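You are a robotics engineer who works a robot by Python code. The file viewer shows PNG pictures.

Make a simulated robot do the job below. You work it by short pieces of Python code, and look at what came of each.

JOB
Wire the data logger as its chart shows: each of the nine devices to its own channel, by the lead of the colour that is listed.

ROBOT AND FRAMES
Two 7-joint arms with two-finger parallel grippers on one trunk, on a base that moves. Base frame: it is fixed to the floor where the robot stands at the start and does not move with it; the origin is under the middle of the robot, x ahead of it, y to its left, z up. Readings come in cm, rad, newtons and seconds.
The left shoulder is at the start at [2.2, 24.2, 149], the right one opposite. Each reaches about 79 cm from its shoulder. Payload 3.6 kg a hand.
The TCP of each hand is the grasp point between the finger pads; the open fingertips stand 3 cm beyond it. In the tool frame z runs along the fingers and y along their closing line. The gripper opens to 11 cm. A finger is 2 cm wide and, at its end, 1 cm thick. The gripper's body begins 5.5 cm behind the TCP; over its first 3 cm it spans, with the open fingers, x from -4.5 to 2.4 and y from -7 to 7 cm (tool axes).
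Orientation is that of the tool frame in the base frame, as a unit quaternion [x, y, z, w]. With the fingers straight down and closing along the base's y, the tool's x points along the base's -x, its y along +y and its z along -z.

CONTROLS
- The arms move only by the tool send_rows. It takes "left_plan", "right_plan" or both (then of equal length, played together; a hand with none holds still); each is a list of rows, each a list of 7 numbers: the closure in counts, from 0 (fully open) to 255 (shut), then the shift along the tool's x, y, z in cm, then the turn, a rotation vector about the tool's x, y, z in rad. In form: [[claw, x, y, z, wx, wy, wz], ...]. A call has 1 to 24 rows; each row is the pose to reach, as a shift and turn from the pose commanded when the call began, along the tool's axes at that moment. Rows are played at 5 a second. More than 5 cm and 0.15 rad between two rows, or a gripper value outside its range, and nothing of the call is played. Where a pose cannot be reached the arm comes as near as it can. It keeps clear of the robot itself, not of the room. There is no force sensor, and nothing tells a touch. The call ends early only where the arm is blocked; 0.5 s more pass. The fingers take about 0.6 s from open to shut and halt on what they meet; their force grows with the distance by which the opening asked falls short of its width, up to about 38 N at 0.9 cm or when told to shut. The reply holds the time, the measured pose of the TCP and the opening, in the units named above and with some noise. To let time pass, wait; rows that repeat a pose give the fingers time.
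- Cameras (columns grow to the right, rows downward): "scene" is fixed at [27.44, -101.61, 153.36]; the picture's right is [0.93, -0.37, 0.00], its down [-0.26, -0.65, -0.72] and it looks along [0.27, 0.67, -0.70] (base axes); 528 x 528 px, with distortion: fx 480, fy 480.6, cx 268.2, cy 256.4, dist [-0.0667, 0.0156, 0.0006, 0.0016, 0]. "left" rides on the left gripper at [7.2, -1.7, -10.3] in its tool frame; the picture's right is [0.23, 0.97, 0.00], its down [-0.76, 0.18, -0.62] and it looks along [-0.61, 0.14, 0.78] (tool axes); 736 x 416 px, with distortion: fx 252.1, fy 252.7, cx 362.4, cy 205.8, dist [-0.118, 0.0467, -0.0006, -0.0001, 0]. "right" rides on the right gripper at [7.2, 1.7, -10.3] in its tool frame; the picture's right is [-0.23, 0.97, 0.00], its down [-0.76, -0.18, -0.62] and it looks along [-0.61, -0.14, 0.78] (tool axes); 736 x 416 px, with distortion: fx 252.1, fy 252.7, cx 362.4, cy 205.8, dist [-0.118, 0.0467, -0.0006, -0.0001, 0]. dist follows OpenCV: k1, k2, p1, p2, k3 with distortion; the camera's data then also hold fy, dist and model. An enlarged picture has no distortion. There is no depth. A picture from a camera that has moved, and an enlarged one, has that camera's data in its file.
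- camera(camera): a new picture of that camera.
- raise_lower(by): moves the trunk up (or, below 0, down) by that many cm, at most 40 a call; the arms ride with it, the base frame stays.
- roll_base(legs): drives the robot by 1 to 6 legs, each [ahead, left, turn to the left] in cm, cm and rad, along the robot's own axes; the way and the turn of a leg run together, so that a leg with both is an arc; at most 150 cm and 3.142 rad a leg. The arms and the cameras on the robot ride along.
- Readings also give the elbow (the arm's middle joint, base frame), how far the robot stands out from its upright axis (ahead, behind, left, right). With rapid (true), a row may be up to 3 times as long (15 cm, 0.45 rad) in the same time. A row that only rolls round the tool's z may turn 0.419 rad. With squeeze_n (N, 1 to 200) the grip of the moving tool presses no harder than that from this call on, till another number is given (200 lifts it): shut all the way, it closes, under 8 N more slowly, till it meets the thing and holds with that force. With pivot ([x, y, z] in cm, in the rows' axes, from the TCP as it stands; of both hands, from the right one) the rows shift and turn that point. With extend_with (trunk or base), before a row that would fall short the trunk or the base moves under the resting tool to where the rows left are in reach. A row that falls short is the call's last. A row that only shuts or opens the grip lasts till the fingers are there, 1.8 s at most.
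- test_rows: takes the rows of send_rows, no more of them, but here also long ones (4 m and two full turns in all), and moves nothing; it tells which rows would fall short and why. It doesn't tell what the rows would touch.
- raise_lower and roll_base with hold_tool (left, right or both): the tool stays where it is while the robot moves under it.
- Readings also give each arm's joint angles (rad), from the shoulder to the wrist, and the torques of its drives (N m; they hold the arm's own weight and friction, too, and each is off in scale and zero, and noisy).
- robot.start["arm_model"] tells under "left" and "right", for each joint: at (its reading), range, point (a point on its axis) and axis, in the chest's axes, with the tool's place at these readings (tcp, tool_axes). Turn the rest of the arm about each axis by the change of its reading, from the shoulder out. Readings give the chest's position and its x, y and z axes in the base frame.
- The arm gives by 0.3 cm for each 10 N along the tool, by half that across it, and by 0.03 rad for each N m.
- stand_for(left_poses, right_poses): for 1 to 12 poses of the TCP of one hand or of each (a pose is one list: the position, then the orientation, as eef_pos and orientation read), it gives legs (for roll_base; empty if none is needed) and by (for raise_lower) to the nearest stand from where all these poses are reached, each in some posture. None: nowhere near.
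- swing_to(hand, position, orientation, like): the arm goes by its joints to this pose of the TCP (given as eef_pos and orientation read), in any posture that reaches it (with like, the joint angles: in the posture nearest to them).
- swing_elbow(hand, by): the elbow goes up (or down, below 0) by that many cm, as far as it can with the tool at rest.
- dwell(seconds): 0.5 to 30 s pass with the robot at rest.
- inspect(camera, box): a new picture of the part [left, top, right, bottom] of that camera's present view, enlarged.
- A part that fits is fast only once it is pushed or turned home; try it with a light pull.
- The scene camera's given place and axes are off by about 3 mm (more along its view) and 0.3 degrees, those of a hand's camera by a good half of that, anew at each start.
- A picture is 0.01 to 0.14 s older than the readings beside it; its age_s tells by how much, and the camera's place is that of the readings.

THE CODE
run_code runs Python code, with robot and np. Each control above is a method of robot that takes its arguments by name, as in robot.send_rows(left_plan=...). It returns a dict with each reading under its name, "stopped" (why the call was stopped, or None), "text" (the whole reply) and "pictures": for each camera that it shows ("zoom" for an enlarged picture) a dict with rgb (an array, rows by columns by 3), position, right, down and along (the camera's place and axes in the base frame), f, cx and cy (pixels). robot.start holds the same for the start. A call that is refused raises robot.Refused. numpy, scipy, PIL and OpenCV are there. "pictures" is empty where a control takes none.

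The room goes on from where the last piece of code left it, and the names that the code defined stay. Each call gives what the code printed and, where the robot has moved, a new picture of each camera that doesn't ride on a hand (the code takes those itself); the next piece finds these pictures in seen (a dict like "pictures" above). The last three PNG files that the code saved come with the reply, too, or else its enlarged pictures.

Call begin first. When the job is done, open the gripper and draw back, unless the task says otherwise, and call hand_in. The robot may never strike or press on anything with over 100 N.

Request:
begin()

```text
The code runs in /workdir/runs/start0.
time: 0.0
left_eef_pos: [36.37, 34.26, 107.71]
left_orientation: [0.0, 1.0, 0.0, -0.001]
left_finger_gap: 11.0
left_joint angles: [0.349, 0.918, -0.682, 1.789, 1.48, -1.798, 1.141]
left_joint torques: [10.82, 8.91, 4.29, 5.06, -0.12, 0.01, -0.03]
left_elbow: [11.18, 47.75, 130.25]
right_eef_pos: [36.82, -43.42, 104.84]
right_orientation: [-0.001, 1.0, -0.001, 0.0]
right_finger_gap: 11.01
right_joint angles: [0.408, 1.058, -0.81, 1.543, 1.508, -1.473, 0.782]
right_joint torques: [7.83, 9.7, 6.92, 4.15, 0.0, -0.06, 0.03]
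right_elbow: [10.8, -49.96, 133.97]
trunk travel left (down, up): [-60.3, 16.0]
robot x, y, heading: [-0.14, -0.09, 0.001]
stands out: [42.8, 27.0, 55.7, 57.5]
chest position: [0.2, -0.01, 149.33]
chest axes: [[1.0, 0.0, -0.007], [0.0, 1.0, 0.0], [0.007, 0.0, 1.0]]
at 0 s; pictures: scene
```

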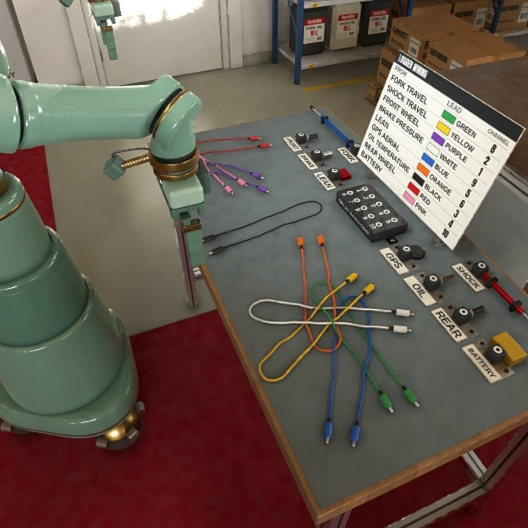

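```python
import numpy as np, json, time
from PIL import Image
print(robot.start.keys())
print(robot.start['text'])
print(robot.start['arm_model'])
for n,b in [('a',[370,50,528,260]),('b',[270,90,430,250]),('c',[370,230,528,390])]:
    r=robot.inspect(camera='scene',box=b)
    p=r['pictures']['zoom']; print(p['rgb'].shape, {k:v for k,v in p.items() if k!='rgb'})
    Image.fromarray(p['rgb']).save(n+'.png')
```

```text
dict_keys(['stopped', 'text', 'time', 'left_eef_pos', 'left_orientation', 'left_finger_gap', 'left_joint angles', 'left_joint torques', 'left_elbow', 'right_eef_pos', 'right_orientation', 'right_finger_gap', 'right_joint angles', 'right_joint torques', 'right_elbow', 'trunk travel left (down, up)', 'robot x, y, heading', 'stands out', 'chest position', 'chest axes', 'pictures', 'arm_model'])
time: 0.0
left_eef_pos: [36.37, 34.26, 107.71]
left_orientation: [0.0, 1.0, 0.0, -0.001]
left_finger_gap: 11.0
left_joint angles: [0.349, 0.918, -0.682, 1.789, 1.48, -1.798, 1.141]
left_joint torques: [10.82, 8.91, 4.29, 5.06, -0.12, 0.01, -0.03]
left_elbow: [11.18, 47.75, 130.25]
right_eef_pos: [36.82, -43.42, 104.84]
right_orientation: [-0.001, 1.0, -0.001, 0.0]
right_finger_gap: 11.01
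right_joint angles: [0.408, 1.058, -0.81, 1.543, 1.508, -1.473, 0.782]
right_joint torques: [7.83, 9.7, 6.92, 4.15, 0.0, -0.06, 0.03]
right_elbow: [10.8, -49.96, 133.97]
trunk travel left (down, up): [-60.3, 16.0]
robot x, y, heading: [-0.14, -0.09, 0.001]
stands out: [42.8, 27.0, 55.7, 57.5]
chest position: [0.2, -0.01, 149.33]
chest axes: [[1.0, 0.0, -0.007], [0.0, 1.0, 0.0], [0.007, 0.0, 1.0]]
{'left': {'at': [0.34907, 0.91804, -0.68207, 1.78844, 1.48021, -1.79682, 1.14092], 'range': [[-1.15192, 2.96706], [-0.40143, 2.56563], [-2.56563, 2.56563], [0.03491, 2.51327], [-2.86234, 2.86234], [-2.86234, 2.86234], [-3.00197, 3.00197]], 'point': [[1.96, 17.37, -0.38], [1.96, 24.18, -0.38], [3.91, 31.61, -5.72], [11.07, 47.84, -18.78], [19.92, 44.84, -21.24], [36.27, 34.16, -22.75], [36.3, 34.16, -28.25]], 'axis': [[0.0, -1.0, 0.0], [0.9396, 0.0, 0.3422], [-0.2079, -0.7943, 0.5708], [-0.3813, -0.4716, -0.7951], [-0.8346, 0.5454, 0.0768], [-0.7901, -0.3617, 0.4949], [-0.0066, -0.0003, 1.0]], 'slides': [False, False, False, False, False, False, False], 'tcp': [36.39, 34.16, -41.75], 'tool_axes': [[-1.0, -0.0008, -0.0066], [-0.0008, 1.0, 0.0003], [0.0066, 0.0003, -1.0]]}, 'right': {'at': [0.40841, 1.05767, -0.80966, 1.54235, 1.50849, -1.47341, 0.78173], 'range': [[-1.15192, 2.96706], [-0.40143, 2.56563], [-2.56563, 2.56563], [0.03491, 2.51327], [-2.86234, 2.86234], [-2.86234, 2.86234], [-3.00197, 3.00197]], 'point': [[1.96, -17.36, -0.37], [1.96, -24.17, -0.37], [3.79, -32.32, -4.59], [10.62, -50.31, -15.32], [19.31, -49.84, -19.53], [36.71, -43.36, -25.75], [36.75, -43.37, -31.25]], 'axis': [[0.0, -1.0, 0.0], [-0.9177, 0.0, -0.3974], [0.1951, -0.8712, -0.4504], [0.4257, -0.3385, 0.8392], [0.8888, 0.3305, -0.3175], [0.6143, -0.6144, -0.4952], [0.0068, -0.0014, -1.0]], 'slides': [False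, False, False, False, False, False, False], 'tcp': [36.84, -43.39, -44.75], 'tool_axes': [[-1.0, -0.0014, -0.0068], [-0.0014, 1.0, -0.0014], [0.0068, -0.0014, -1.0]]}}
(528, 528, 3) {'position': array([  27.44, -101.61,  153.36]), 'right': array([ 0.9284, -0.3717,  0.    ]), 'down': array([-0.259 , -0.6468, -0.7174]), 'along': array([ 0.2666,  0.666 , -0.6967]), 'f': 1173.5, 'cx': -165.1, 'cy': 519.0, 'age_s': 0.095}
(528, 528, 3) {'position': array([  27.44, -101.61,  153.36]), 'right': array([ 0.9284, -0.3717,  0.    ]), 'down': array([-0.259 , -0.6468, -0.7174]), 'along': array([ 0.2666,  0.666 , -0.6967]), 'f': 1561.6, 'cx': -5.6, 'cy': 548.7, 'age_s': 0.095}
(528, 528, 3) {'position': array([  27.44, -101.61,  153.36]), 'right': array([ 0.9284, -0.3717,  0.    ]), 'down': array([-0.259 , -0.6468, -0.7174]), 'along': array([ 0.2666,  0.666 , -0.6967]), 'f': 1554.1, 'cx': -330.6, 'cy': 86.9, 'age_s': 0.095}
at 0 s; pictures: a.png, b.png, c.png
```

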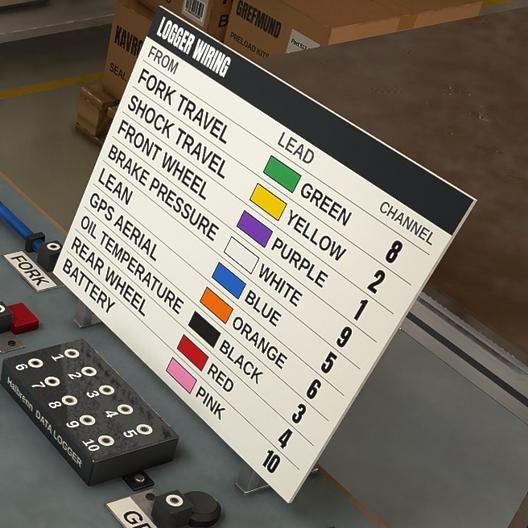

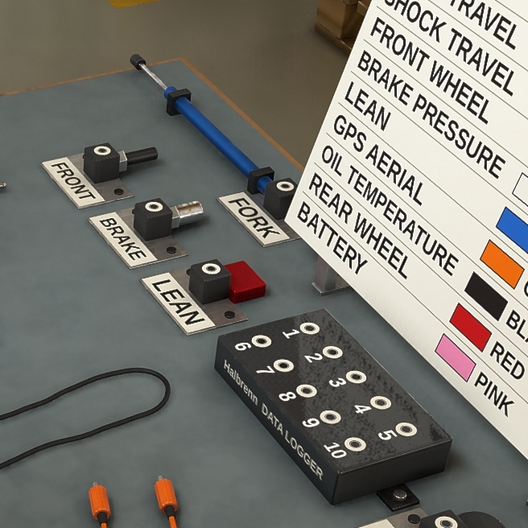

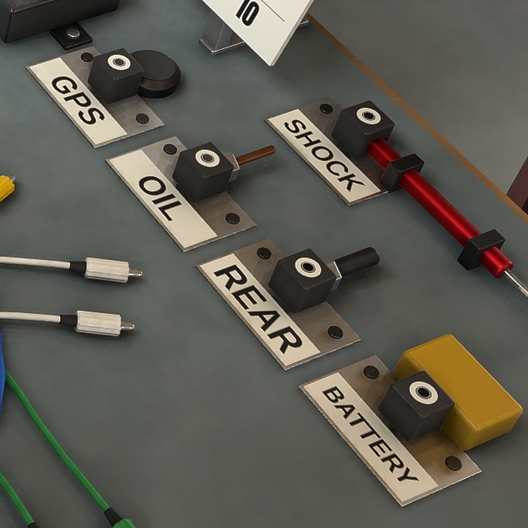

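```python
for n,b in [('a',[180,120,340,280]),('b',[240,230,460,450])]:
    r=robot.inspect(camera='scene',box=b)
    p=r['pictures']['zoom']
    Image.fromarray(p['rgb']).save(n+'.png')
l=robot.camera(camera='left'); r=robot.camera(camera='right')
print(l['text']); print({k:v for k,v in l['pictures']['left'].items() if k!='rgb'})
Image.fromarray(np.vstack([l['pictures']['left']['rgb'],r['pictures']['right']['rgb']])).save('c.png')
```

```text
taken
{'position': array([ 29.22,  32.31, 118.16]), 'right': array([-0.2263,  0.9741,  0.0016]), 'down': array([0.7623, 0.1761, 0.6229]), 'along': array([ 0.6063,  0.1421, -0.7823]), 'f': 252.1, 'cx': 362.4, 'cy': 205.8, 'fy': 252.7, 'dist': array([-1.18e-01,  4.67e-02, -6.00e-04, -1.00e-04,  0.00e+00]), 'model': 'radial', 'age_s': 0.044}
at 0 s; pictures: a.png, b.png, c.png
```

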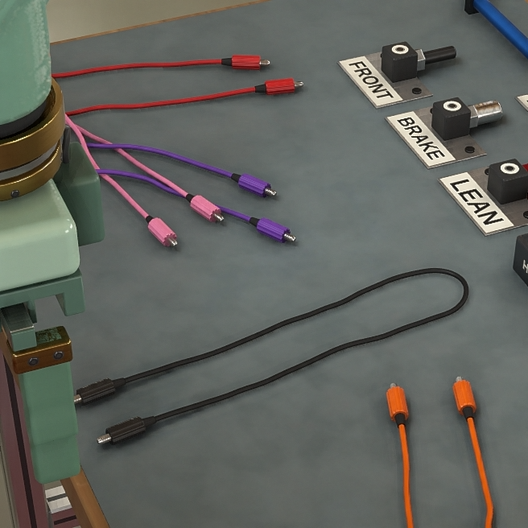

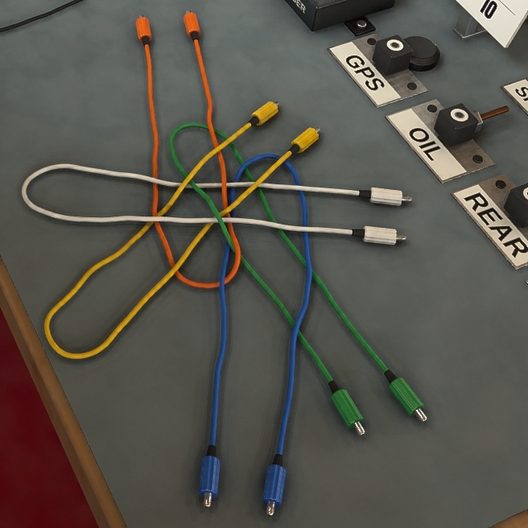

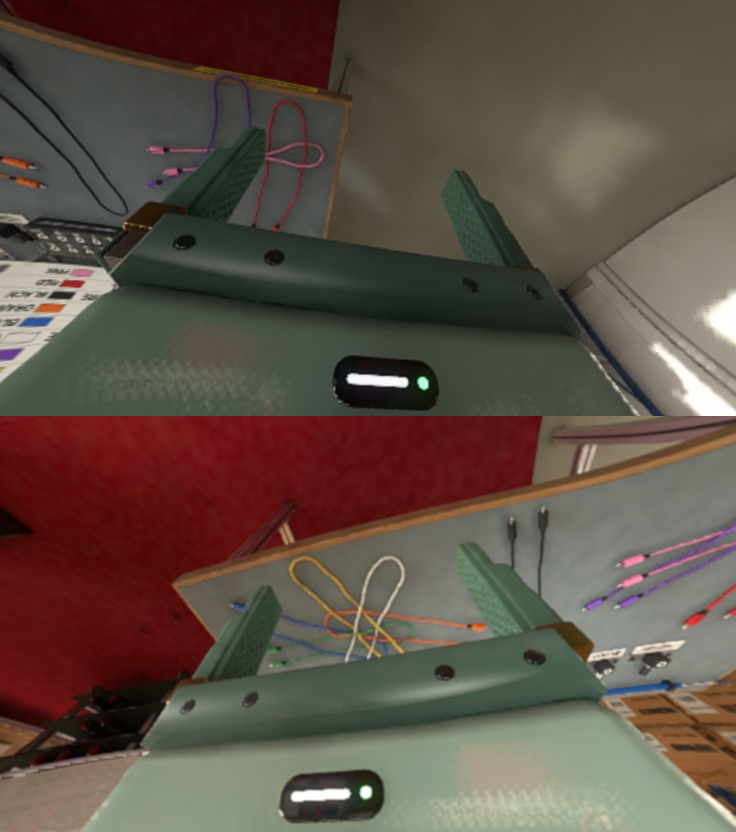

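```python
lib = r'''
import numpy as np, cv2, time, pickle
from PIL import Image, ImageDraw
from scipy.spatial.transform import Rotation as Rot, Slerp
np.set_printoptions(precision=3, suppress=True, linewidth=160)
ST={}
def upd(r):
    for k,v in r.items():
        if k not in('pictures',): ST[k]=v
    return r
def pose(h):
    return np.array(ST[h+'_eef_pos'],float), Rot.from_quat(ST[h+'_orientation']).as_matrix()
def Kmat(p):
    return np.array([[p['f'],0,p['cx']],[0,p.get('fy',p['f']),p['cy']],[0,0,1.]])
def Rcam(p):
    M=np.array([p['right'],p['down'],p['along']],float)
    u,s,vt=np.linalg.svd(M); return u@vt
def ray(p,uv):
    d=np.array(p.get('dist',np.zeros(5)),float)
    n=cv2.undistortPointsIter(np.array([[uv]],float),Kmat(p),d,None,None,(3,50,1e-9))[0,0] if hasattr(cv2,'undistortPointsIter') else cv2.undistortPoints(np.array([[uv]],float),Kmat(p),d)[0,0]
    v=Rcam(p).T@np.array([n[0],n[1],1.]); return np.array(p['position'],float), v/np.linalg.norm(v)
def proj(p,X):
    X=np.atleast_2d(np.array(X,float)); c=(X-np.array(p['position']))@Rcam(p).T
    d=np.array(p.get('dist',np.zeros(5)),float)
    x=c[:,0]/c[:,2]; y=c[:,1]/c[:,2]; r2=x*x+y*y
    k=1+d[0]*r2+d[1]*r2*r2+d[4]*r2**3
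    xd=x*k+2*d[2]*x*y+d[3]*(r2+2*x*x); yd=y*k+d[2]*(r2+2*y*y)+2*d[3]*x*y
    o=np.stack([p['f']*xd+p['cx'],p.get('fy',p['f'])*yd+p['cy']],1)
    return o if len(o)>1 else o[0]
def onz(p,uv,z):
    o,v=ray(p,uv); return o+v*(z-o[2])/v[2]
def tri(obs):
    A=np.zeros((3,3));b=np.zeros(3);rs=[]
    for p,uv in obs:
        o,v=ray(p,uv);M=np.eye(3)-np.outer(v,v);A+=M;b+=M@o;rs.append((o,M))
    X=np.linalg.solve(A,b); return X,[round(float(np.linalg.norm(M@(X-o))),3) for o,M in rs]
def cam(c):
    return robot.camera(camera=c)['pictures'][c]
def zoom(c,box):
    return robot.inspect(camera=c,box=[int(round(b)) for b in box])['pictures']['zoom']
def save(p,n):
    Image.fromarray(p['rgb'] if isinstance(p,dict) else p).save(n+'.png')
def ortho(p,x0,x1,y0,y1,z,s=10,grid=5):
    # top view: up = +x, left = +y
    xs=np.arange(x1,x0,-1/s); ys=np.arange(y1,y0,-1/s)
    Y,X=np.meshgrid(ys,xs); P=np.stack([X.ravel(),Y.ravel(),np.full(X.size,z)],1)
    uv=proj(p,P).astype(np.float32)
    c=(P-np.array(p['position']))@Rcam(p).T
    bad=(c[:,2]<=0)|((c[:,0]**2+c[:,1]**2)>4*c[:,2]**2); uv[bad]=-10
    im=cv2.remap(p['rgb'],uv[:,0].reshape(X.shape),uv[:,1].reshape(X.shape),cv2.INTER_CUBIC)
    if grid: im=gridit(im,x0,x1,y0,y1,s,grid)
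    return im
def gridit(im,x0,x1,y0,y1,s,grid):
    im=np.ascontiguousarray(im)
    for x in np.arange(np.ceil(x0/grid)*grid,x1,grid):
        cv2.putText(im,'%g'%x,(0,int((x1-x)*s)+4),0,0.4,(255,255,0),1)
        for y in np.arange(np.ceil(y0/grid)*grid,y1,grid):
            cv2.drawMarker(im,(int(round((y1-y)*s)),int(round((x1-x)*s))),(0,255,255),cv2.MARKER_CROSS,5,1)
    for y in np.arange(np.ceil(y0/grid)*grid,y1,grid):
        cv2.putText(im,'%g'%y,(int((y1-y)*s)-10,10),0,0.4,(255,255,0),1)
    return im
'''
open('lib.py','w').write(lib); exec(lib)
upd(robot.start)
S0=cam('scene'); L0=cam('left'); R0=cam('right')
print(tri([(S0,(322,239)),(R0,(478,627-416))]))
print(tri([(S0,(300,241)),(R0,(478,627-416))]))
print(tri([(S0,(228.5,190.5)),(R0,(629,561-416)),(L0,(156,150))]))
print(tri([(S0,(318,516)),(R0,(175,583-416))]))
```

```text
(array([ 73.212, -22.895,  70.517]), [1.194, 1.194])
(array([ 65.738, -26.273,  76.758]), [0.05, 0.05])
(array([56.496, -0.878, 76.955]), [0.307, 0.109, 0.329])
(array([ 43.416, -82.069,  74.692]), [0.013, 0.013])
at 0 s; pictures: none, as the robot has not moved
```

```python
Z=zoom('scene',[170,90,528,448])
save(ortho(S0,30,110,-90,30,76,s=9),'a')
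save(ortho(Z,30,110,-90,30,76,s=9),'b')
```

```text
at 0 s; pictures: a.png, b.png
```

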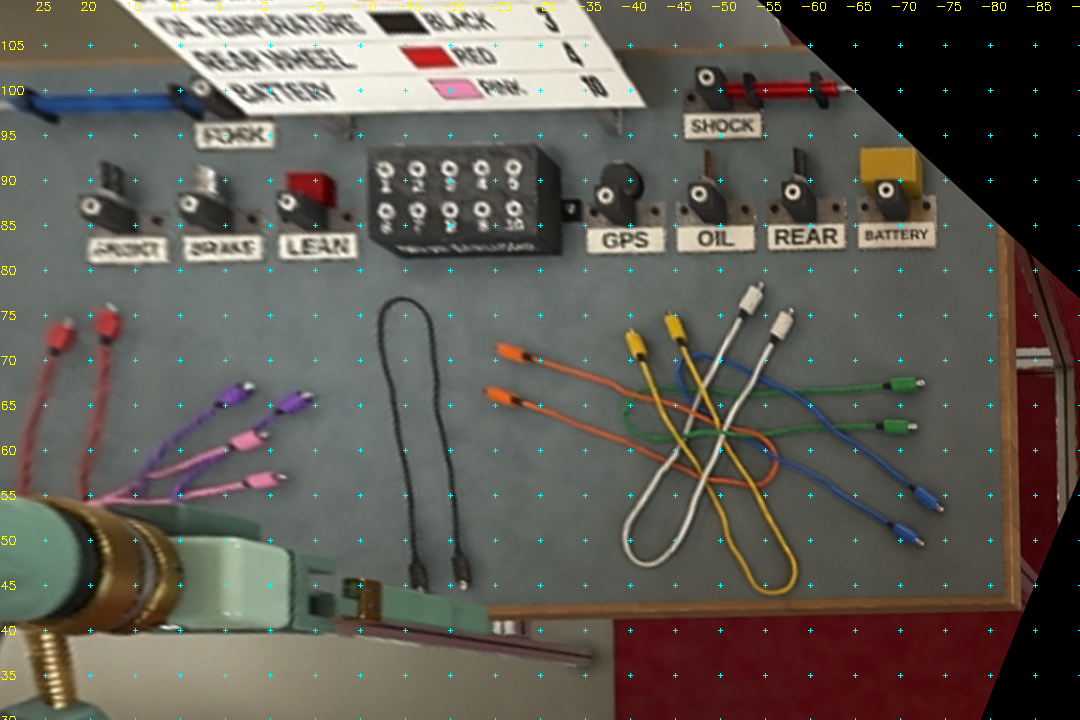

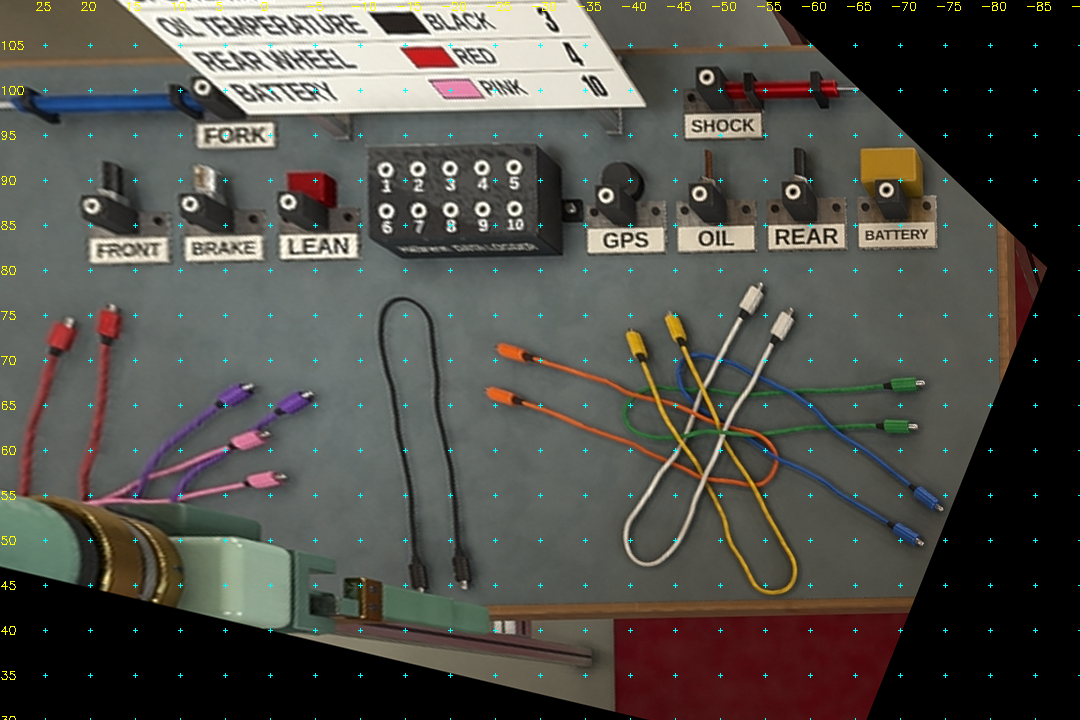

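```python
lib2=r'''
def toolR(head,tilt,camup=True):
    # tool z points to heading (deg), tilt deg from the vertical; camup: tool +x on the upper side
    h=np.array([np.cos(np.radians(head)),np.sin(np.radians(head)),0]); t=np.radians(tilt); u=np.array([0,0,1.])
    z=h*np.sin(t)-u*np.cos(t); x=h*np.cos(t)+u*np.sin(t)
    if not camup: x=-x
    return np.stack([x,np.cross(z,x),z],1)
def Q(R): return [float(v) for v in Rot.from_matrix(R).as_quat()]
def PQ(p,R): return [float(v) for v in p]+Q(R)
'''
open('lib2.py','w').write(lib2); exec(lib2)
for name,ps in [('logger',[(89,-15,84),(89,-30,84),(85,-15,84),(85,-30,84)]),('shock',[(99,-50,83)]),('fork',[(97,4,83)]),('batt',[(87,-69,83)]),('front',[(85,16,83)])]:
    for tilt in (45,35):
        P=[PQ(p,toolR(0,tilt,False)) for p in ps]
        print(name,tilt,'R',robot.stand_for(right_poses=P)['text'])
        print(name,tilt,'L',robot.stand_for(left_poses=P)['text'])
save(zoom('scene',[0,170,330,500]),'a')
save(zoom('scene',[300,300,528,528]),'b')
```

```text
logger 45 R legs: [[15.0, 0.0, 0.0]]
by: -50.0
logger 45 L legs: [[30.0, -22.5, 0.0]]
by: -40.0
logger 35 R legs: [[15.0, 0.0, 0.0]]
by: -50.0
logger 35 L legs: [[30.0, -30.0, 0.0]]
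by: -40.0
shock 45 R legs: [[30.0, -15.0, 0.0]]
by: -40.0
shock 45 L legs: [[30.0, -45.0, 0.0], [0.0, 0.0, -0.262]]
by: -40.0
shock 35 R legs: [[30.0, -22.5, 0.0]]
by: -40.0
shock 35 L legs: [[30.0, -37.5, 0.0], [0.0, 0.0, -0.524]]
by: -40.0
fork 45 R legs: [[15.0, 15.0, 0.0], [0.0, 0.0, 0.262]]
by: -50.0
fork 45 L legs: [[30.0, -7.5, 0.0]]
by: -40.0
fork 35 R legs: [[30.0, 0.0, 0.0], [0.0, 0.0, 0.262]]
by: -40.0
fork 35 L legs: [[30.0, -7.5, 0.0]]
by: -40.0
batt 45 R legs: [[22.5, -22.5, 0.0]]
by: -40.0
batt 45 L legs: [[30.0, -52.5, 0.0], [0.0, 0.0, -0.262]]
by: -40.0
batt 35 R legs: [[30.0, -15.0, 0.0]]
by: -40.0
batt 35 L legs: [[30.0, -52.5, 0.0], [0.0, 0.0, -0.262]]
by: -40.0
front 45 R legs: [[15.0, 15.0, 0.0]]
by: -50.0
front 45 L legs: [[15.0, 0.0, 0.0]]
by: -40.0
front 35 R legs: [[15.0, 22.5, 0.0]]
by: -50.0
front 35 L legs: [[7.5, 0.0, 0.0]]
by: -60.0
at 0 s; pictures: scene, a.png, b.png
```

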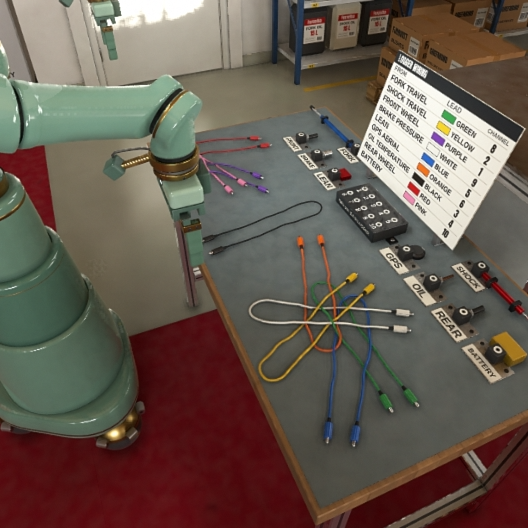

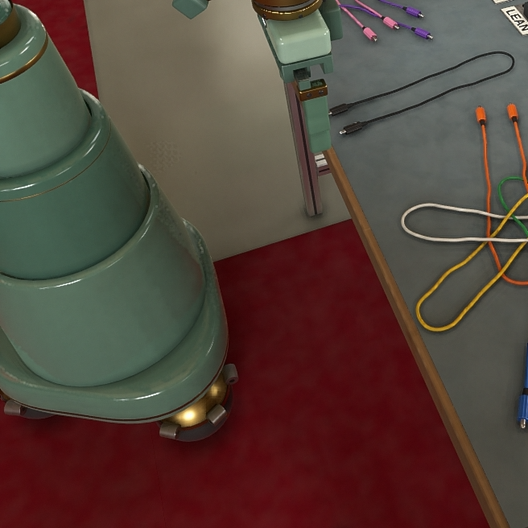

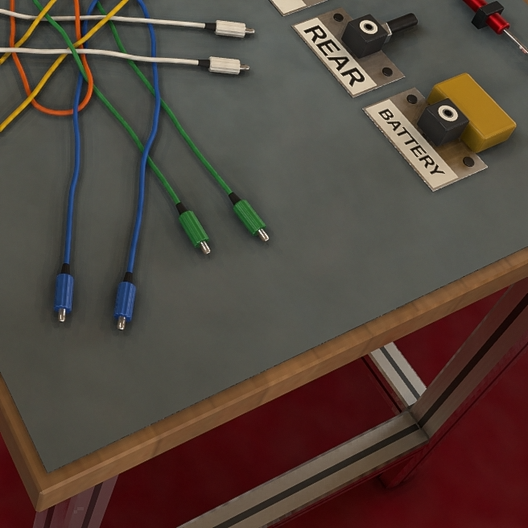

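```python
lib3=r'''
from scipy.optimize import least_squares
AM=robot.start['arm_model']
def rodr(a,t):
    K=np.array([[0,-a[2],a[1]],[a[2],0,-a[0]],[-a[1],a[0],0]]); return np.eye(3)+np.sin(t)*K+(1-np.cos(t))*K@K
def fk(h,q,allp=False,jac=False):
    m=AM[h]; R=np.eye(3); t=np.zeros(3); pts=[]; axs=[]
    for i in range(7):
        a=np.array(m['axis'][i]); a=a/np.linalg.norm(a); p=np.array(m['point'][i])
        pts.append(R@p+t); axs.append(R@a)
        Ri=rodr(a,q[i]-m['at'][i]); t=R@(p-Ri@p)+t; R=R@Ri
    P=R@np.array(m['tcp'])+t; RR=R@np.array(m['tool_axes']).T
    if jac:
        J=np.array([np.r_[np.cross(axs[i],P-pts[i]),axs[i]] for i in range(7)]).T
        return P,RR,J,pts
    return (P,RR,pts) if allp else (P,RR)
def chest():
    return np.array(ST['chest position'],float), np.array(ST['chest axes'],float).T
def qnow(h): return np.array(ST[h+'_joint angles'])
def state():
    return upd(robot.dwell(seconds=0.5))
def brief(h):
    p,R=pose(h); print(h,'p',p,'z',R[:,2],'x',R[:,0],'gap',ST[h+'_finger_gap'],'q',qnow(h),'elbow',ST[h+'_elbow'])
def body():
    print('base',ST['robot x, y, heading'],'chest',ST['chest position'],ST['chest axes'][2],'travel',ST['trunk travel left (down, up)'],'t',ST['time'])
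'''
open('lib3.py','w').write(lib3); exec(lib3)
r=upd(robot.raise_lower(by=-15,hold_tool='both')); print(r['text'])
for h in('left','right'):
    c,C=chest(); P,R=fk(h,qnow(h)); print(C@P+c, pose(h)[0])
```

```text
time: 2.8
left_eef_pos: [36.48, 34.14, 108.07]
left_orientation: [0.0, 1.0, 0.0, -0.001]
left_finger_gap: 11.0
left_joint angles: [0.654, 1.148, -0.679, 2.098, 1.993, -2.131, 1.496]
left_joint torques: [10.3, 8.33, 4.71, 2.32, -0.2, 0.07, -0.08]
left_elbow: [13.75, 51.82, 123.27]
right_eef_pos: [36.89, -43.4, 105.01]
right_orientation: [-0.001, 1.0, -0.001, 0.0]
right_finger_gap: 11.01
right_joint angles: [0.599, 1.34, -0.742, 1.901, 1.874, -1.772, 1.03]
right_joint torques: [6.87, 9.04, 7.56, 2.3, -0.09, 0.06, -0.03]
right_elbow: [10.15, -54.12, 127.47]
trunk travel left (down, up): [-45.3, 31.0]
robot x, y, heading: [-0.14, -0.09, 0.001]
stands out: [42.7, 27.0, 59.5, 61.0]
chest position: [1.71, -0.0, 134.33]
chest axes: [[0.999, 0.0, -0.0456], [0.0, 1.0, 0.0], [0.0456, 0.0, 0.999]]
[ 36.441  34.184 107.654] [ 36.48  34.14 108.07]
[ 36.91  -43.371 104.722] [ 36.89 -43.4  105.01]
at 3 s; pictures: scene
```

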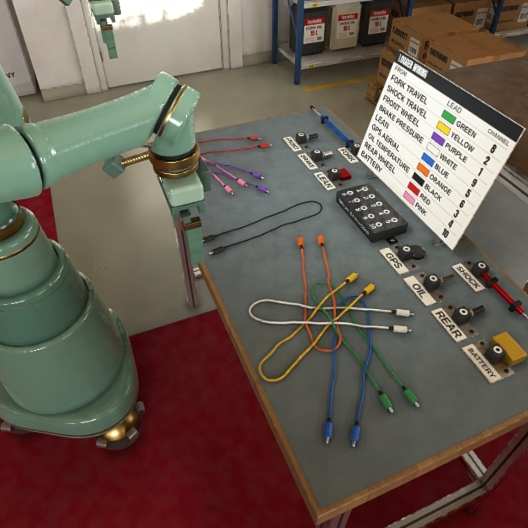

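```python
lib4=r'''
def drawpts(p,Xs,col=(255,0,0),im=None,r=1):
    im=np.ascontiguousarray(p['rgb']).copy() if im is None else im
    for u in np.atleast_2d(proj(p,Xs)):
        if np.all(np.abs(u)<5000): cv2.circle(im,(int(round(u[0]*16)),int(round(u[1]*16))),int(r*16),col,-1,cv2.LINE_AA,4)
    return im
CLAW={'left':0,'right':0}
def rows_for(p0,R0,wps,claw,step=3.0,rstep=0.12):
    rows=[]; pa,Ra=p0,R0
    for wp in wps:
        pb,Rb=np.array(wp[0],float),wp[1]
        if Rb is None: Rb=Ra
        rv=Rot.from_matrix(Ra.T@Rb).as_rotvec()
        n=max(1,int(np.ceil(max(np.linalg.norm(pb-pa)/step,np.linalg.norm(rv)/rstep)-1e-6)))
        for i in range(1,n+1):
            rows.append((pa+(pb-pa)*i/n, Ra@Rot.from_rotvec(rv*i/n).as_matrix()))
        pa,Ra=pb,Rb
    return rows
def rel(p0,R0,rows,claw):
    return [[int(claw)]+[float(v) for v in R0.T@(p-p0)]+[float(v) for v in Rot.from_matrix(R0.T@R).as_rotvec()] for p,R in rows]
CMD={'left':None,'right':None}
def cmdpose(h):
    p,R=pose(h); c=CMD[h]
    if c is not None and np.linalg.norm(c[0]-p)<0.8 and Rot.from_matrix(c[1].T@R).magnitude()<0.04: return c
    return p,R
def path(h,wps,claw=None,step=3.0,rstep=0.12,**kw):
    if claw is None: claw=CLAW[h]
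    CLAW[h]=claw
    p0,R0=cmdpose(h); rows=rows_for(p0,R0,wps,claw,step,rstep)
    while rows:
        n=min(24,len(rows))
        while n>1 and max(Rot.from_matrix(R0.T@R).magnitude() for p,R in rows[:n])>2.6: n-=1
        ch,rows=rows[:n],rows[n:]
        r=upd(robot.send_rows(**{h+'_plan':rel(p0,R0,ch,claw)},**kw))
        p0,R0=ch[-1]; CMD[h]=(p0,R0)
        p,R=pose(h); e=np.linalg.norm(p-p0); er=Rot.from_matrix(R.T@R0).magnitude()
        if r['stopped'] or e>0.8 or er>0.05:
            print('STOP',r['stopped'],'err',p-p0,round(er,3)); print(r['text'][:300]); CMD[h]=None; return False
    return True
def move(h,p,R=None,**k): return path(h,[(p,R)],**k)
def shift(h,d,**k):
    p,R=cmdpose(h); return move(h,p+np.array(d,float),R,**k)
def test(h,wps):
    p0,R0=cmdpose(h); rows=rows_for(p0,R0,wps,0,12,0.5)
    return robot.test_rows(**{h+'_plan':rel(p0,R0,rows[:24],CLAW[h])})['text']
def grip(h,claw,n=1,**kw):
    CLAW[h]=claw
    r=upd(robot.send_rows(**{h+'_plan':[[int(claw),0,0,0,0,0,0]]*n},**kw)); return ST[h+'_finger_gap']
def cnt(gap): return int(round(255*(1-gap/11.)))
def swing(h,p,R,like=None):
    kw={} if like is None else {'like':[float(v) for v in like]}
    r=upd(robot.swing_to(hand=h,position=[float(v) for v in p],orientation=Q(R),**kw)); CMD[h]=None
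    if r['stopped']: print('STOP',r['stopped'])
    return r
def roll(legs,**k):
    r=upd(robot.roll_base(legs=[[float(v) for v in l] for l in legs],**k)); CMD['left']=CMD['right']=None
    if r['stopped']: print('STOP',r['stopped'])
    body(); return r
def lift(by,**k):
    r=upd(robot.raise_lower(by=float(by),**k)); CMD['left']=CMD['right']=None
    if r['stopped']: print('STOP',r['stopped'])
    body(); return r
'''
open('lib4.py','w').write(lib4); exec(lib4)
A=[]
for i in range(6):
    state(); A.append(list(ST['right_eef_pos'])+list(ST['right_orientation']))
print(np.array(A))
S=cam('scene'); th=np.linspace(0,2*np.pi,60)
im=None
for rad,z,col in [(10,75,(255,0,0)),(15,75,(255,255,0)),(20,75,(0,0,255)),(27,10,(255,255,255))]:
    im=drawpts(S,np.stack([rad*np.cos(th),rad*np.sin(th),th*0+z],1),col,im)
save(cv2.resize(im,None,fx=2,fy=2,interpolation=cv2.INTER_CUBIC),'a')
```

```text
[[ 36.89  -43.4   104.96   -0.001   1.     -0.001   0.   ]
 [ 36.99  -43.37  105.02   -0.001   1.     -0.001   0.   ]
 [ 36.99  -43.37  105.01   -0.001   1.     -0.001   0.   ]
 [ 36.99  -43.37  105.01   -0.001   1.     -0.001   0.   ]
 [ 36.99  -43.37  105.01   -0.001   1.     -0.001   0.   ]
 [ 36.99  -43.37  105.01   -0.001   1.     -0.001   0.   ]]
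at 6 s; pictures: scene, a.png
```

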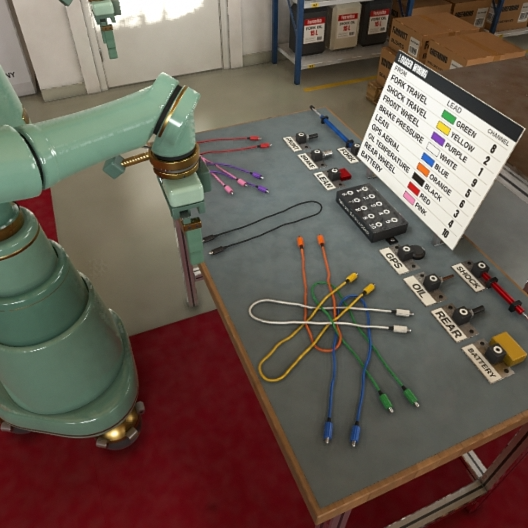

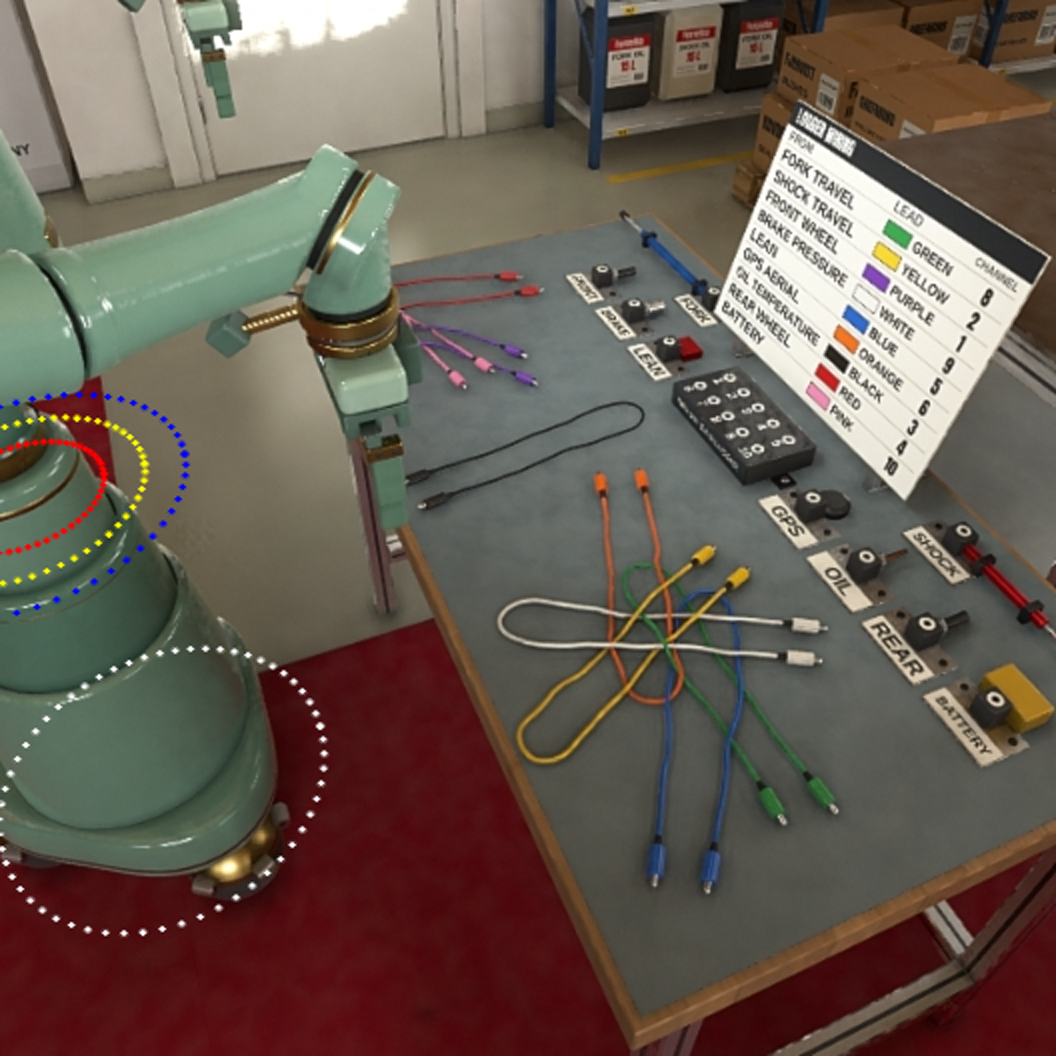

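```python
roll([[18,0,0]])
Rd=toolR(0,0,False)
move('left',[64,18,104],Rd); move('right',[64,-52,104],Rd)
lift(-15,hold_tool='both')
brief('left');brief('right')
L1=cam('left');R1=cam('right')
save(np.vstack([L1['rgb'],R1['rgb']]),'a')
```

```text
base [18.06, 0.14, -0.001] chest [19.86, -0.01, 134.36] [0.0465, -0.0001, 0.9989] travel [-45.3, 31.0] t 8.7
base [18.04, 0.14, -0.001] chest [23.37, -0.02, 119.44] [0.1453, -0.0004, 0.9894] travel [-30.3, 46.0] t 16.2
left p [ 63.97  17.99 104.02] z [ 0.  0. -1.] x [-1.  0.  0.] gap 11.0 q [ 1.452  0.689 -1.11   1.922  2.423 -2.459  2.122] elbow [50.5, 42.18, 113.48]
right p [ 63.96 -51.89 103.82] z [ 0.    -0.002 -1.   ] x [-1.  0. -0.] gap 11.01 q [ 1.161  1.26  -0.73   1.513  2.272 -2.37   1.044] elbow [36.12, -53.42, 114.62]
at 16 s; pictures: scene, a.png
```

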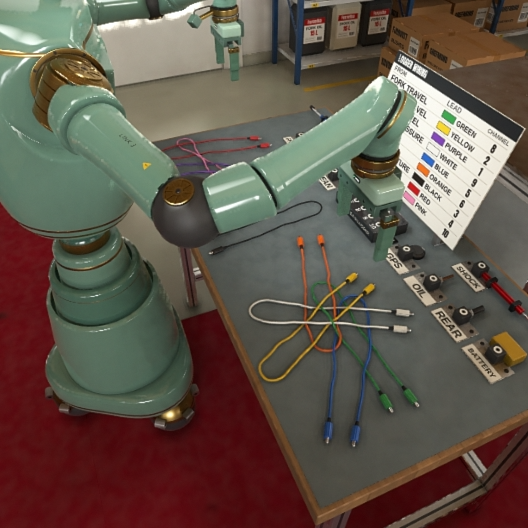

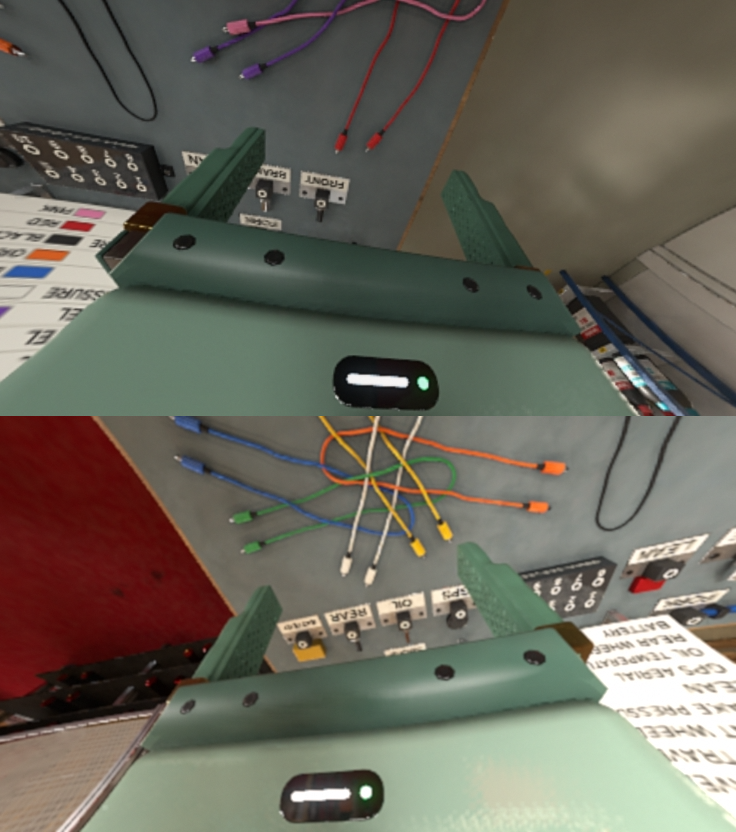

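```python
def camrel(h,p):
    P,R=pose(h); return R.T@(p['position']-P), Rcam(p)@R
for i in range(3):
    state()
    for h in('left','right'):
        p=cam(h); print(h,pose(h)[0],p['position'],camrel(h,p)[0])
print(camrel('right',cam('right'))[1]); print(camrel('left',cam('left'))[1])
z1=zoom('right',[290,0,490,150]); print(z1['rgb'].shape,{k:v for k,v in z1.items() if k!='rgb'}); save(z1,'a')
save(zoom('scene',[385,385,425,425]),'b')
save(zoom('scene',[280,270,400,390]),'c')
```

```text
left [ 63.97  17.99 103.82] [ 56.61  16.21 114.29] [  7.36  -1.78 -10.47]
right [ 63.99 -51.83 103.56] [ 56.78 -50.17 113.94] [  7.21    1.639 -10.383]
left [ 63.97  17.99 103.81] [ 56.6   16.21 114.28] [  7.37  -1.78 -10.47]
right [ 64.   -51.82 103.55] [ 56.78 -50.17 113.93] [  7.22    1.629 -10.383]
left [ 63.97  17.99 103.81] [ 56.68  16.33 114.22] [  7.29  -1.66 -10.41]
right [ 64.   -51.82 103.54] [ 56.78 -50.17 113.93] [  7.22    1.629 -10.393]
[[-0.227  0.974 -0.   ]
 [-0.763 -0.178 -0.622]
 [-0.606 -0.141  0.783]]
[[ 0.226  0.974  0.001]
 [-0.761  0.177 -0.625]
 [-0.609  0.141  0.781]]
(416, 736, 3) {'position': array([ 56.78, -50.17, 113.93]), 'right': array([ 0.227,  0.974, -0.002]), 'down': array([ 0.763, -0.176,  0.623]), 'along': array([ 0.606, -0.143, -0.783]), 'f': 636.0, 'cx': 292.1, 'cy': 557.3, 'age_s': 0.035}
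at 18 s; pictures: scene, a.png, b.png, c.png
```

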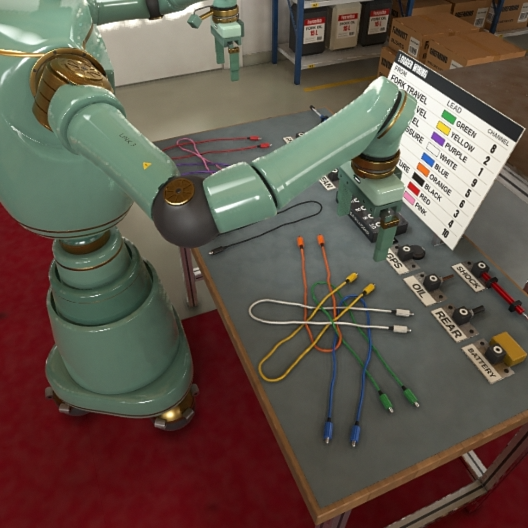

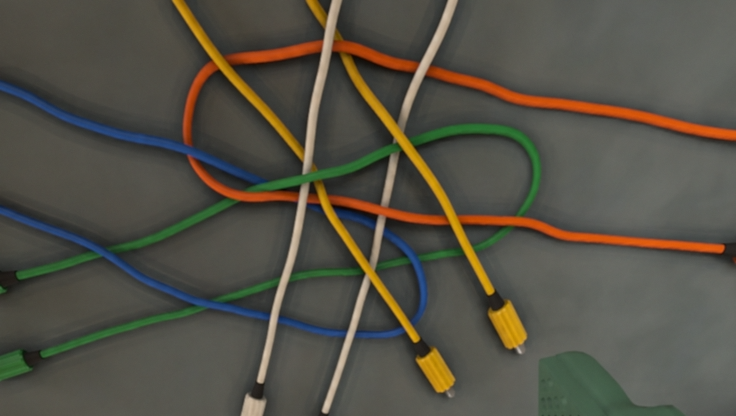

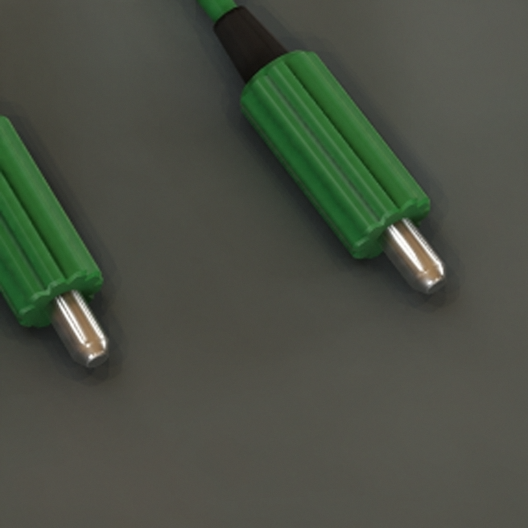

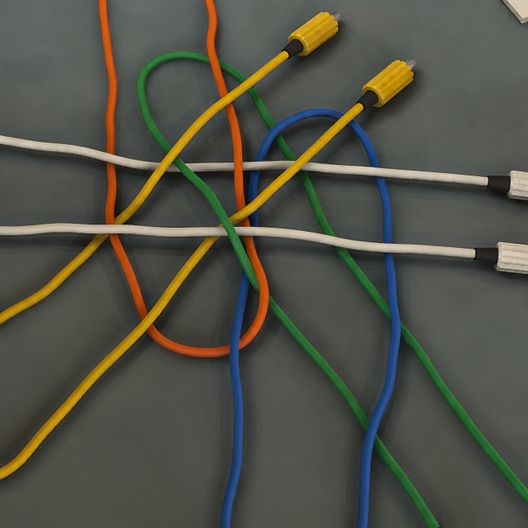

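```python
move('right',[70,-32,97],Rd)
move('left',[72,2,97],Rd)
brief('left');brief('right')
L2=cam('left');R2=cam('right');S2=cam('scene')
save(np.vstack([L2['rgb'],R2['rgb']]),'a')
def zat(c,X,f=3.0,p=None):
    # enlarged picture centred on world point X
    p=cam(c) if p is None else p
    u=proj(p,X); H,W=p['rgb'].shape[:2]; w=W/f/2; hh=H/f/2
    u=np.array([np.clip(u[0],w,W-w),np.clip(u[1],hh,H-hh)])
    return zoom(c,[u[0]-w,u[1]-hh,u[0]+w,u[1]+hh])
zr=zat('right',[87,-22,78.5],3); save(zr,'b')
zs=zat('scene',[87,-22,78.5],6); save(zs,'c')
```

```text
left p [71.82  1.95 97.09] z [-0.004  0.002 -1.   ] x [-1.     0.002  0.004] gap 11.0 q [ 1.388  0.113 -1.147  1.279  1.977 -2.302  1.883] elbow [55.23, 25.09, 109.77]
right p [ 70.09 -32.22  97.11] z [ 0.     0.004 -1.   ] x [-1.  0.  0.] gap 11.01 q [ 1.215  0.862 -0.934  1.628  2.093 -2.288  1.457] elbow [45.29, -46.43, 109.68]
at 22 s; pictures: scene, a.png, b.png, c.png
```

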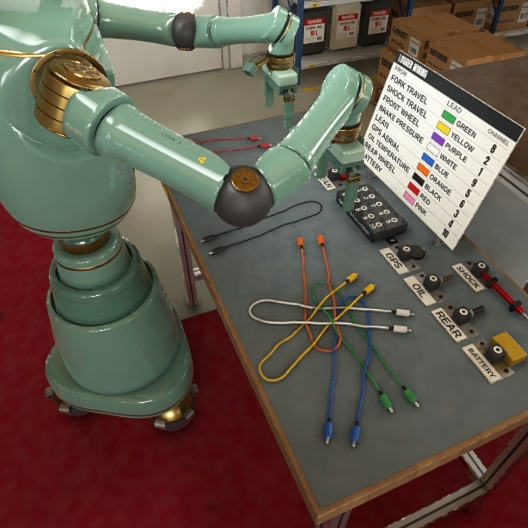

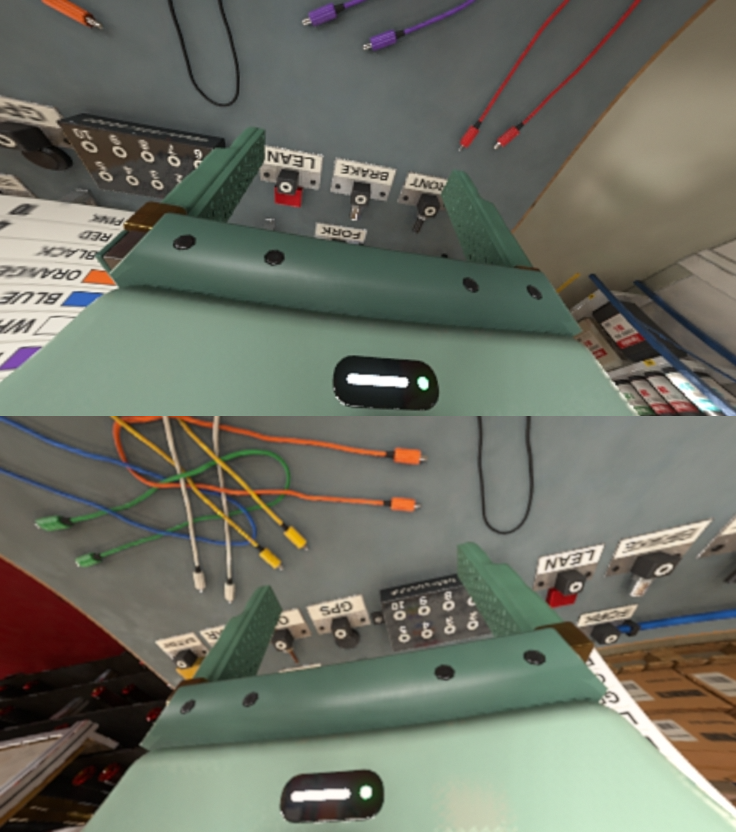

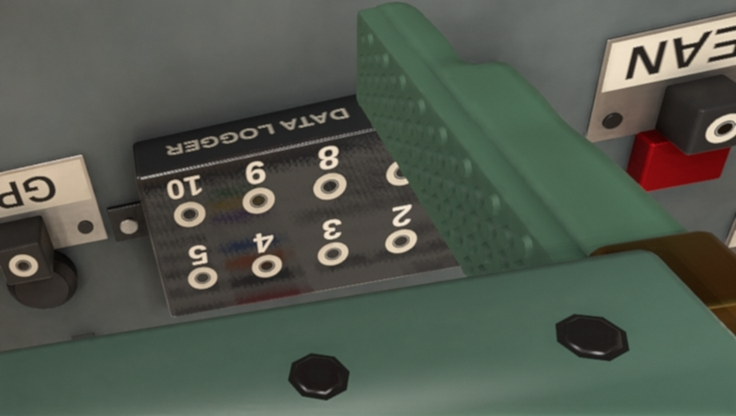

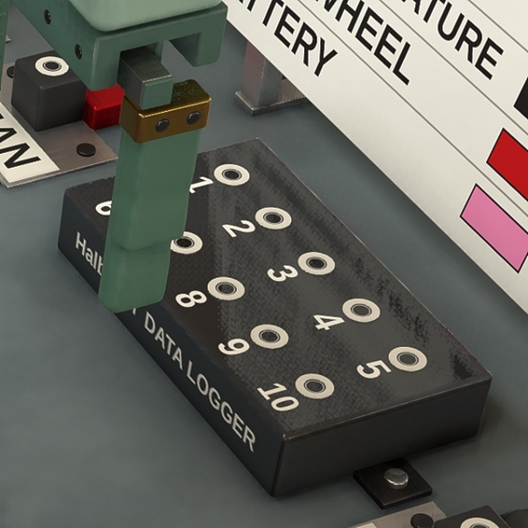

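```python
obs={5:((407,359),(202,277)),4:((360,310),(266,266)),3:((316,263),(333,254)),2:((273,218),(401,241)),10:((314,386),(189,214)),9:((269,336),(258,201)),8:((226,288),(329,186))}
for k,(a,b) in obs.items(): print(k,tri([(zs,a),(zr,b)]))
print('lean',tri([(zs,(51,66)),(zr,(725,129))]))
print('gps',tri([(S0,(407,249)),(zr,(23,265))]))
# board: assume bottom edge/ top edge parallel to table direction
zb=zoom('scene',[350,40,528,260]); save(zb,'a')
for z in (77,78,79,80,81): print(z,onz(S0,(453,250),z),onz(S0,(358,158),z))
for z in (98,102,106,110): print(z,onz(S0,(524,130),z),onz(S0,(399,51),z))
```

```text
5 (array([ 89.138, -30.003,  79.074]), [0.191, 0.191])
4 (array([ 89.04 , -26.602,  79.141]), [0.218, 0.218])
3 (array([ 89.066, -23.109,  79.072]), [0.222, 0.222])
2 (array([ 89.026, -19.65 ,  79.026]), [0.216, 0.216])
10 (array([ 84.734, -30.093,  79.075]), [0.192, 0.192])
9 (array([ 84.692, -26.661,  79.085]), [0.206, 0.206])
8 (array([ 84.65 , -23.206,  79.036]), [0.179, 0.179])
lean (array([86.296, -4.53 , 78.049]), [0.251, 0.251])
gps (array([ 86.74 , -39.366,  78.345]), [0.15, 0.15])
77 [ 97.504 -42.646  77.   ] [96.179 -0.197 77.   ]
78 [ 96.587 -43.418  78.   ] [95.279 -1.525 78.   ]
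79 [ 95.669 -44.19   79.   ] [94.379 -2.853 79.   ]
80 [ 94.752 -44.962  80.   ] [93.479 -4.181 80.   ]
81 [ 93.834 -45.734  81.   ] [92.578 -5.509 81.   ]
98 [119.853 -31.531  98.   ] [118.895  19.811  98.   ]
102 [113.176 -36.595 102.   ] [112.287  11.038 102.   ]
106 [106.499 -41.658 106.   ] [105.679   2.264 106.   ]
110 [ 99.821 -46.722 110.   ] [ 99.071  -6.509 110.   ]
at 22 s; pictures: a.png
```

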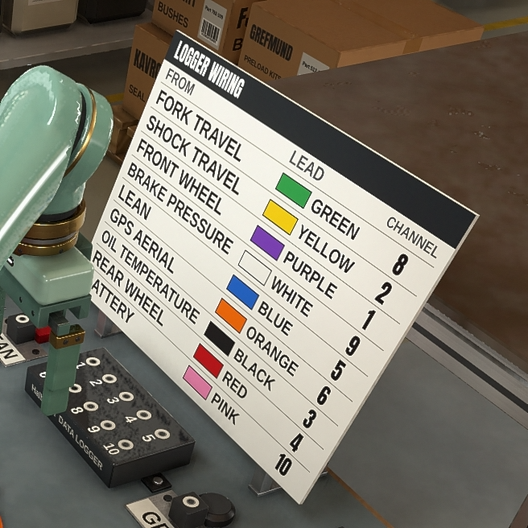

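```python
ca=np.array(Image.open('a.png'))
src=np.float32([[177,29],[480,215],[302,505],[68,305]])
H=cv2.getPerspectiveTransform(src,np.float32([[0,0],[700,0],[700,500],[0,500]]))
save(cv2.warpPerspective(ca,H,(700,500),flags=cv2.INTER_CUBIC),'a')
```

```text
at 22 s; pictures: a.png
```

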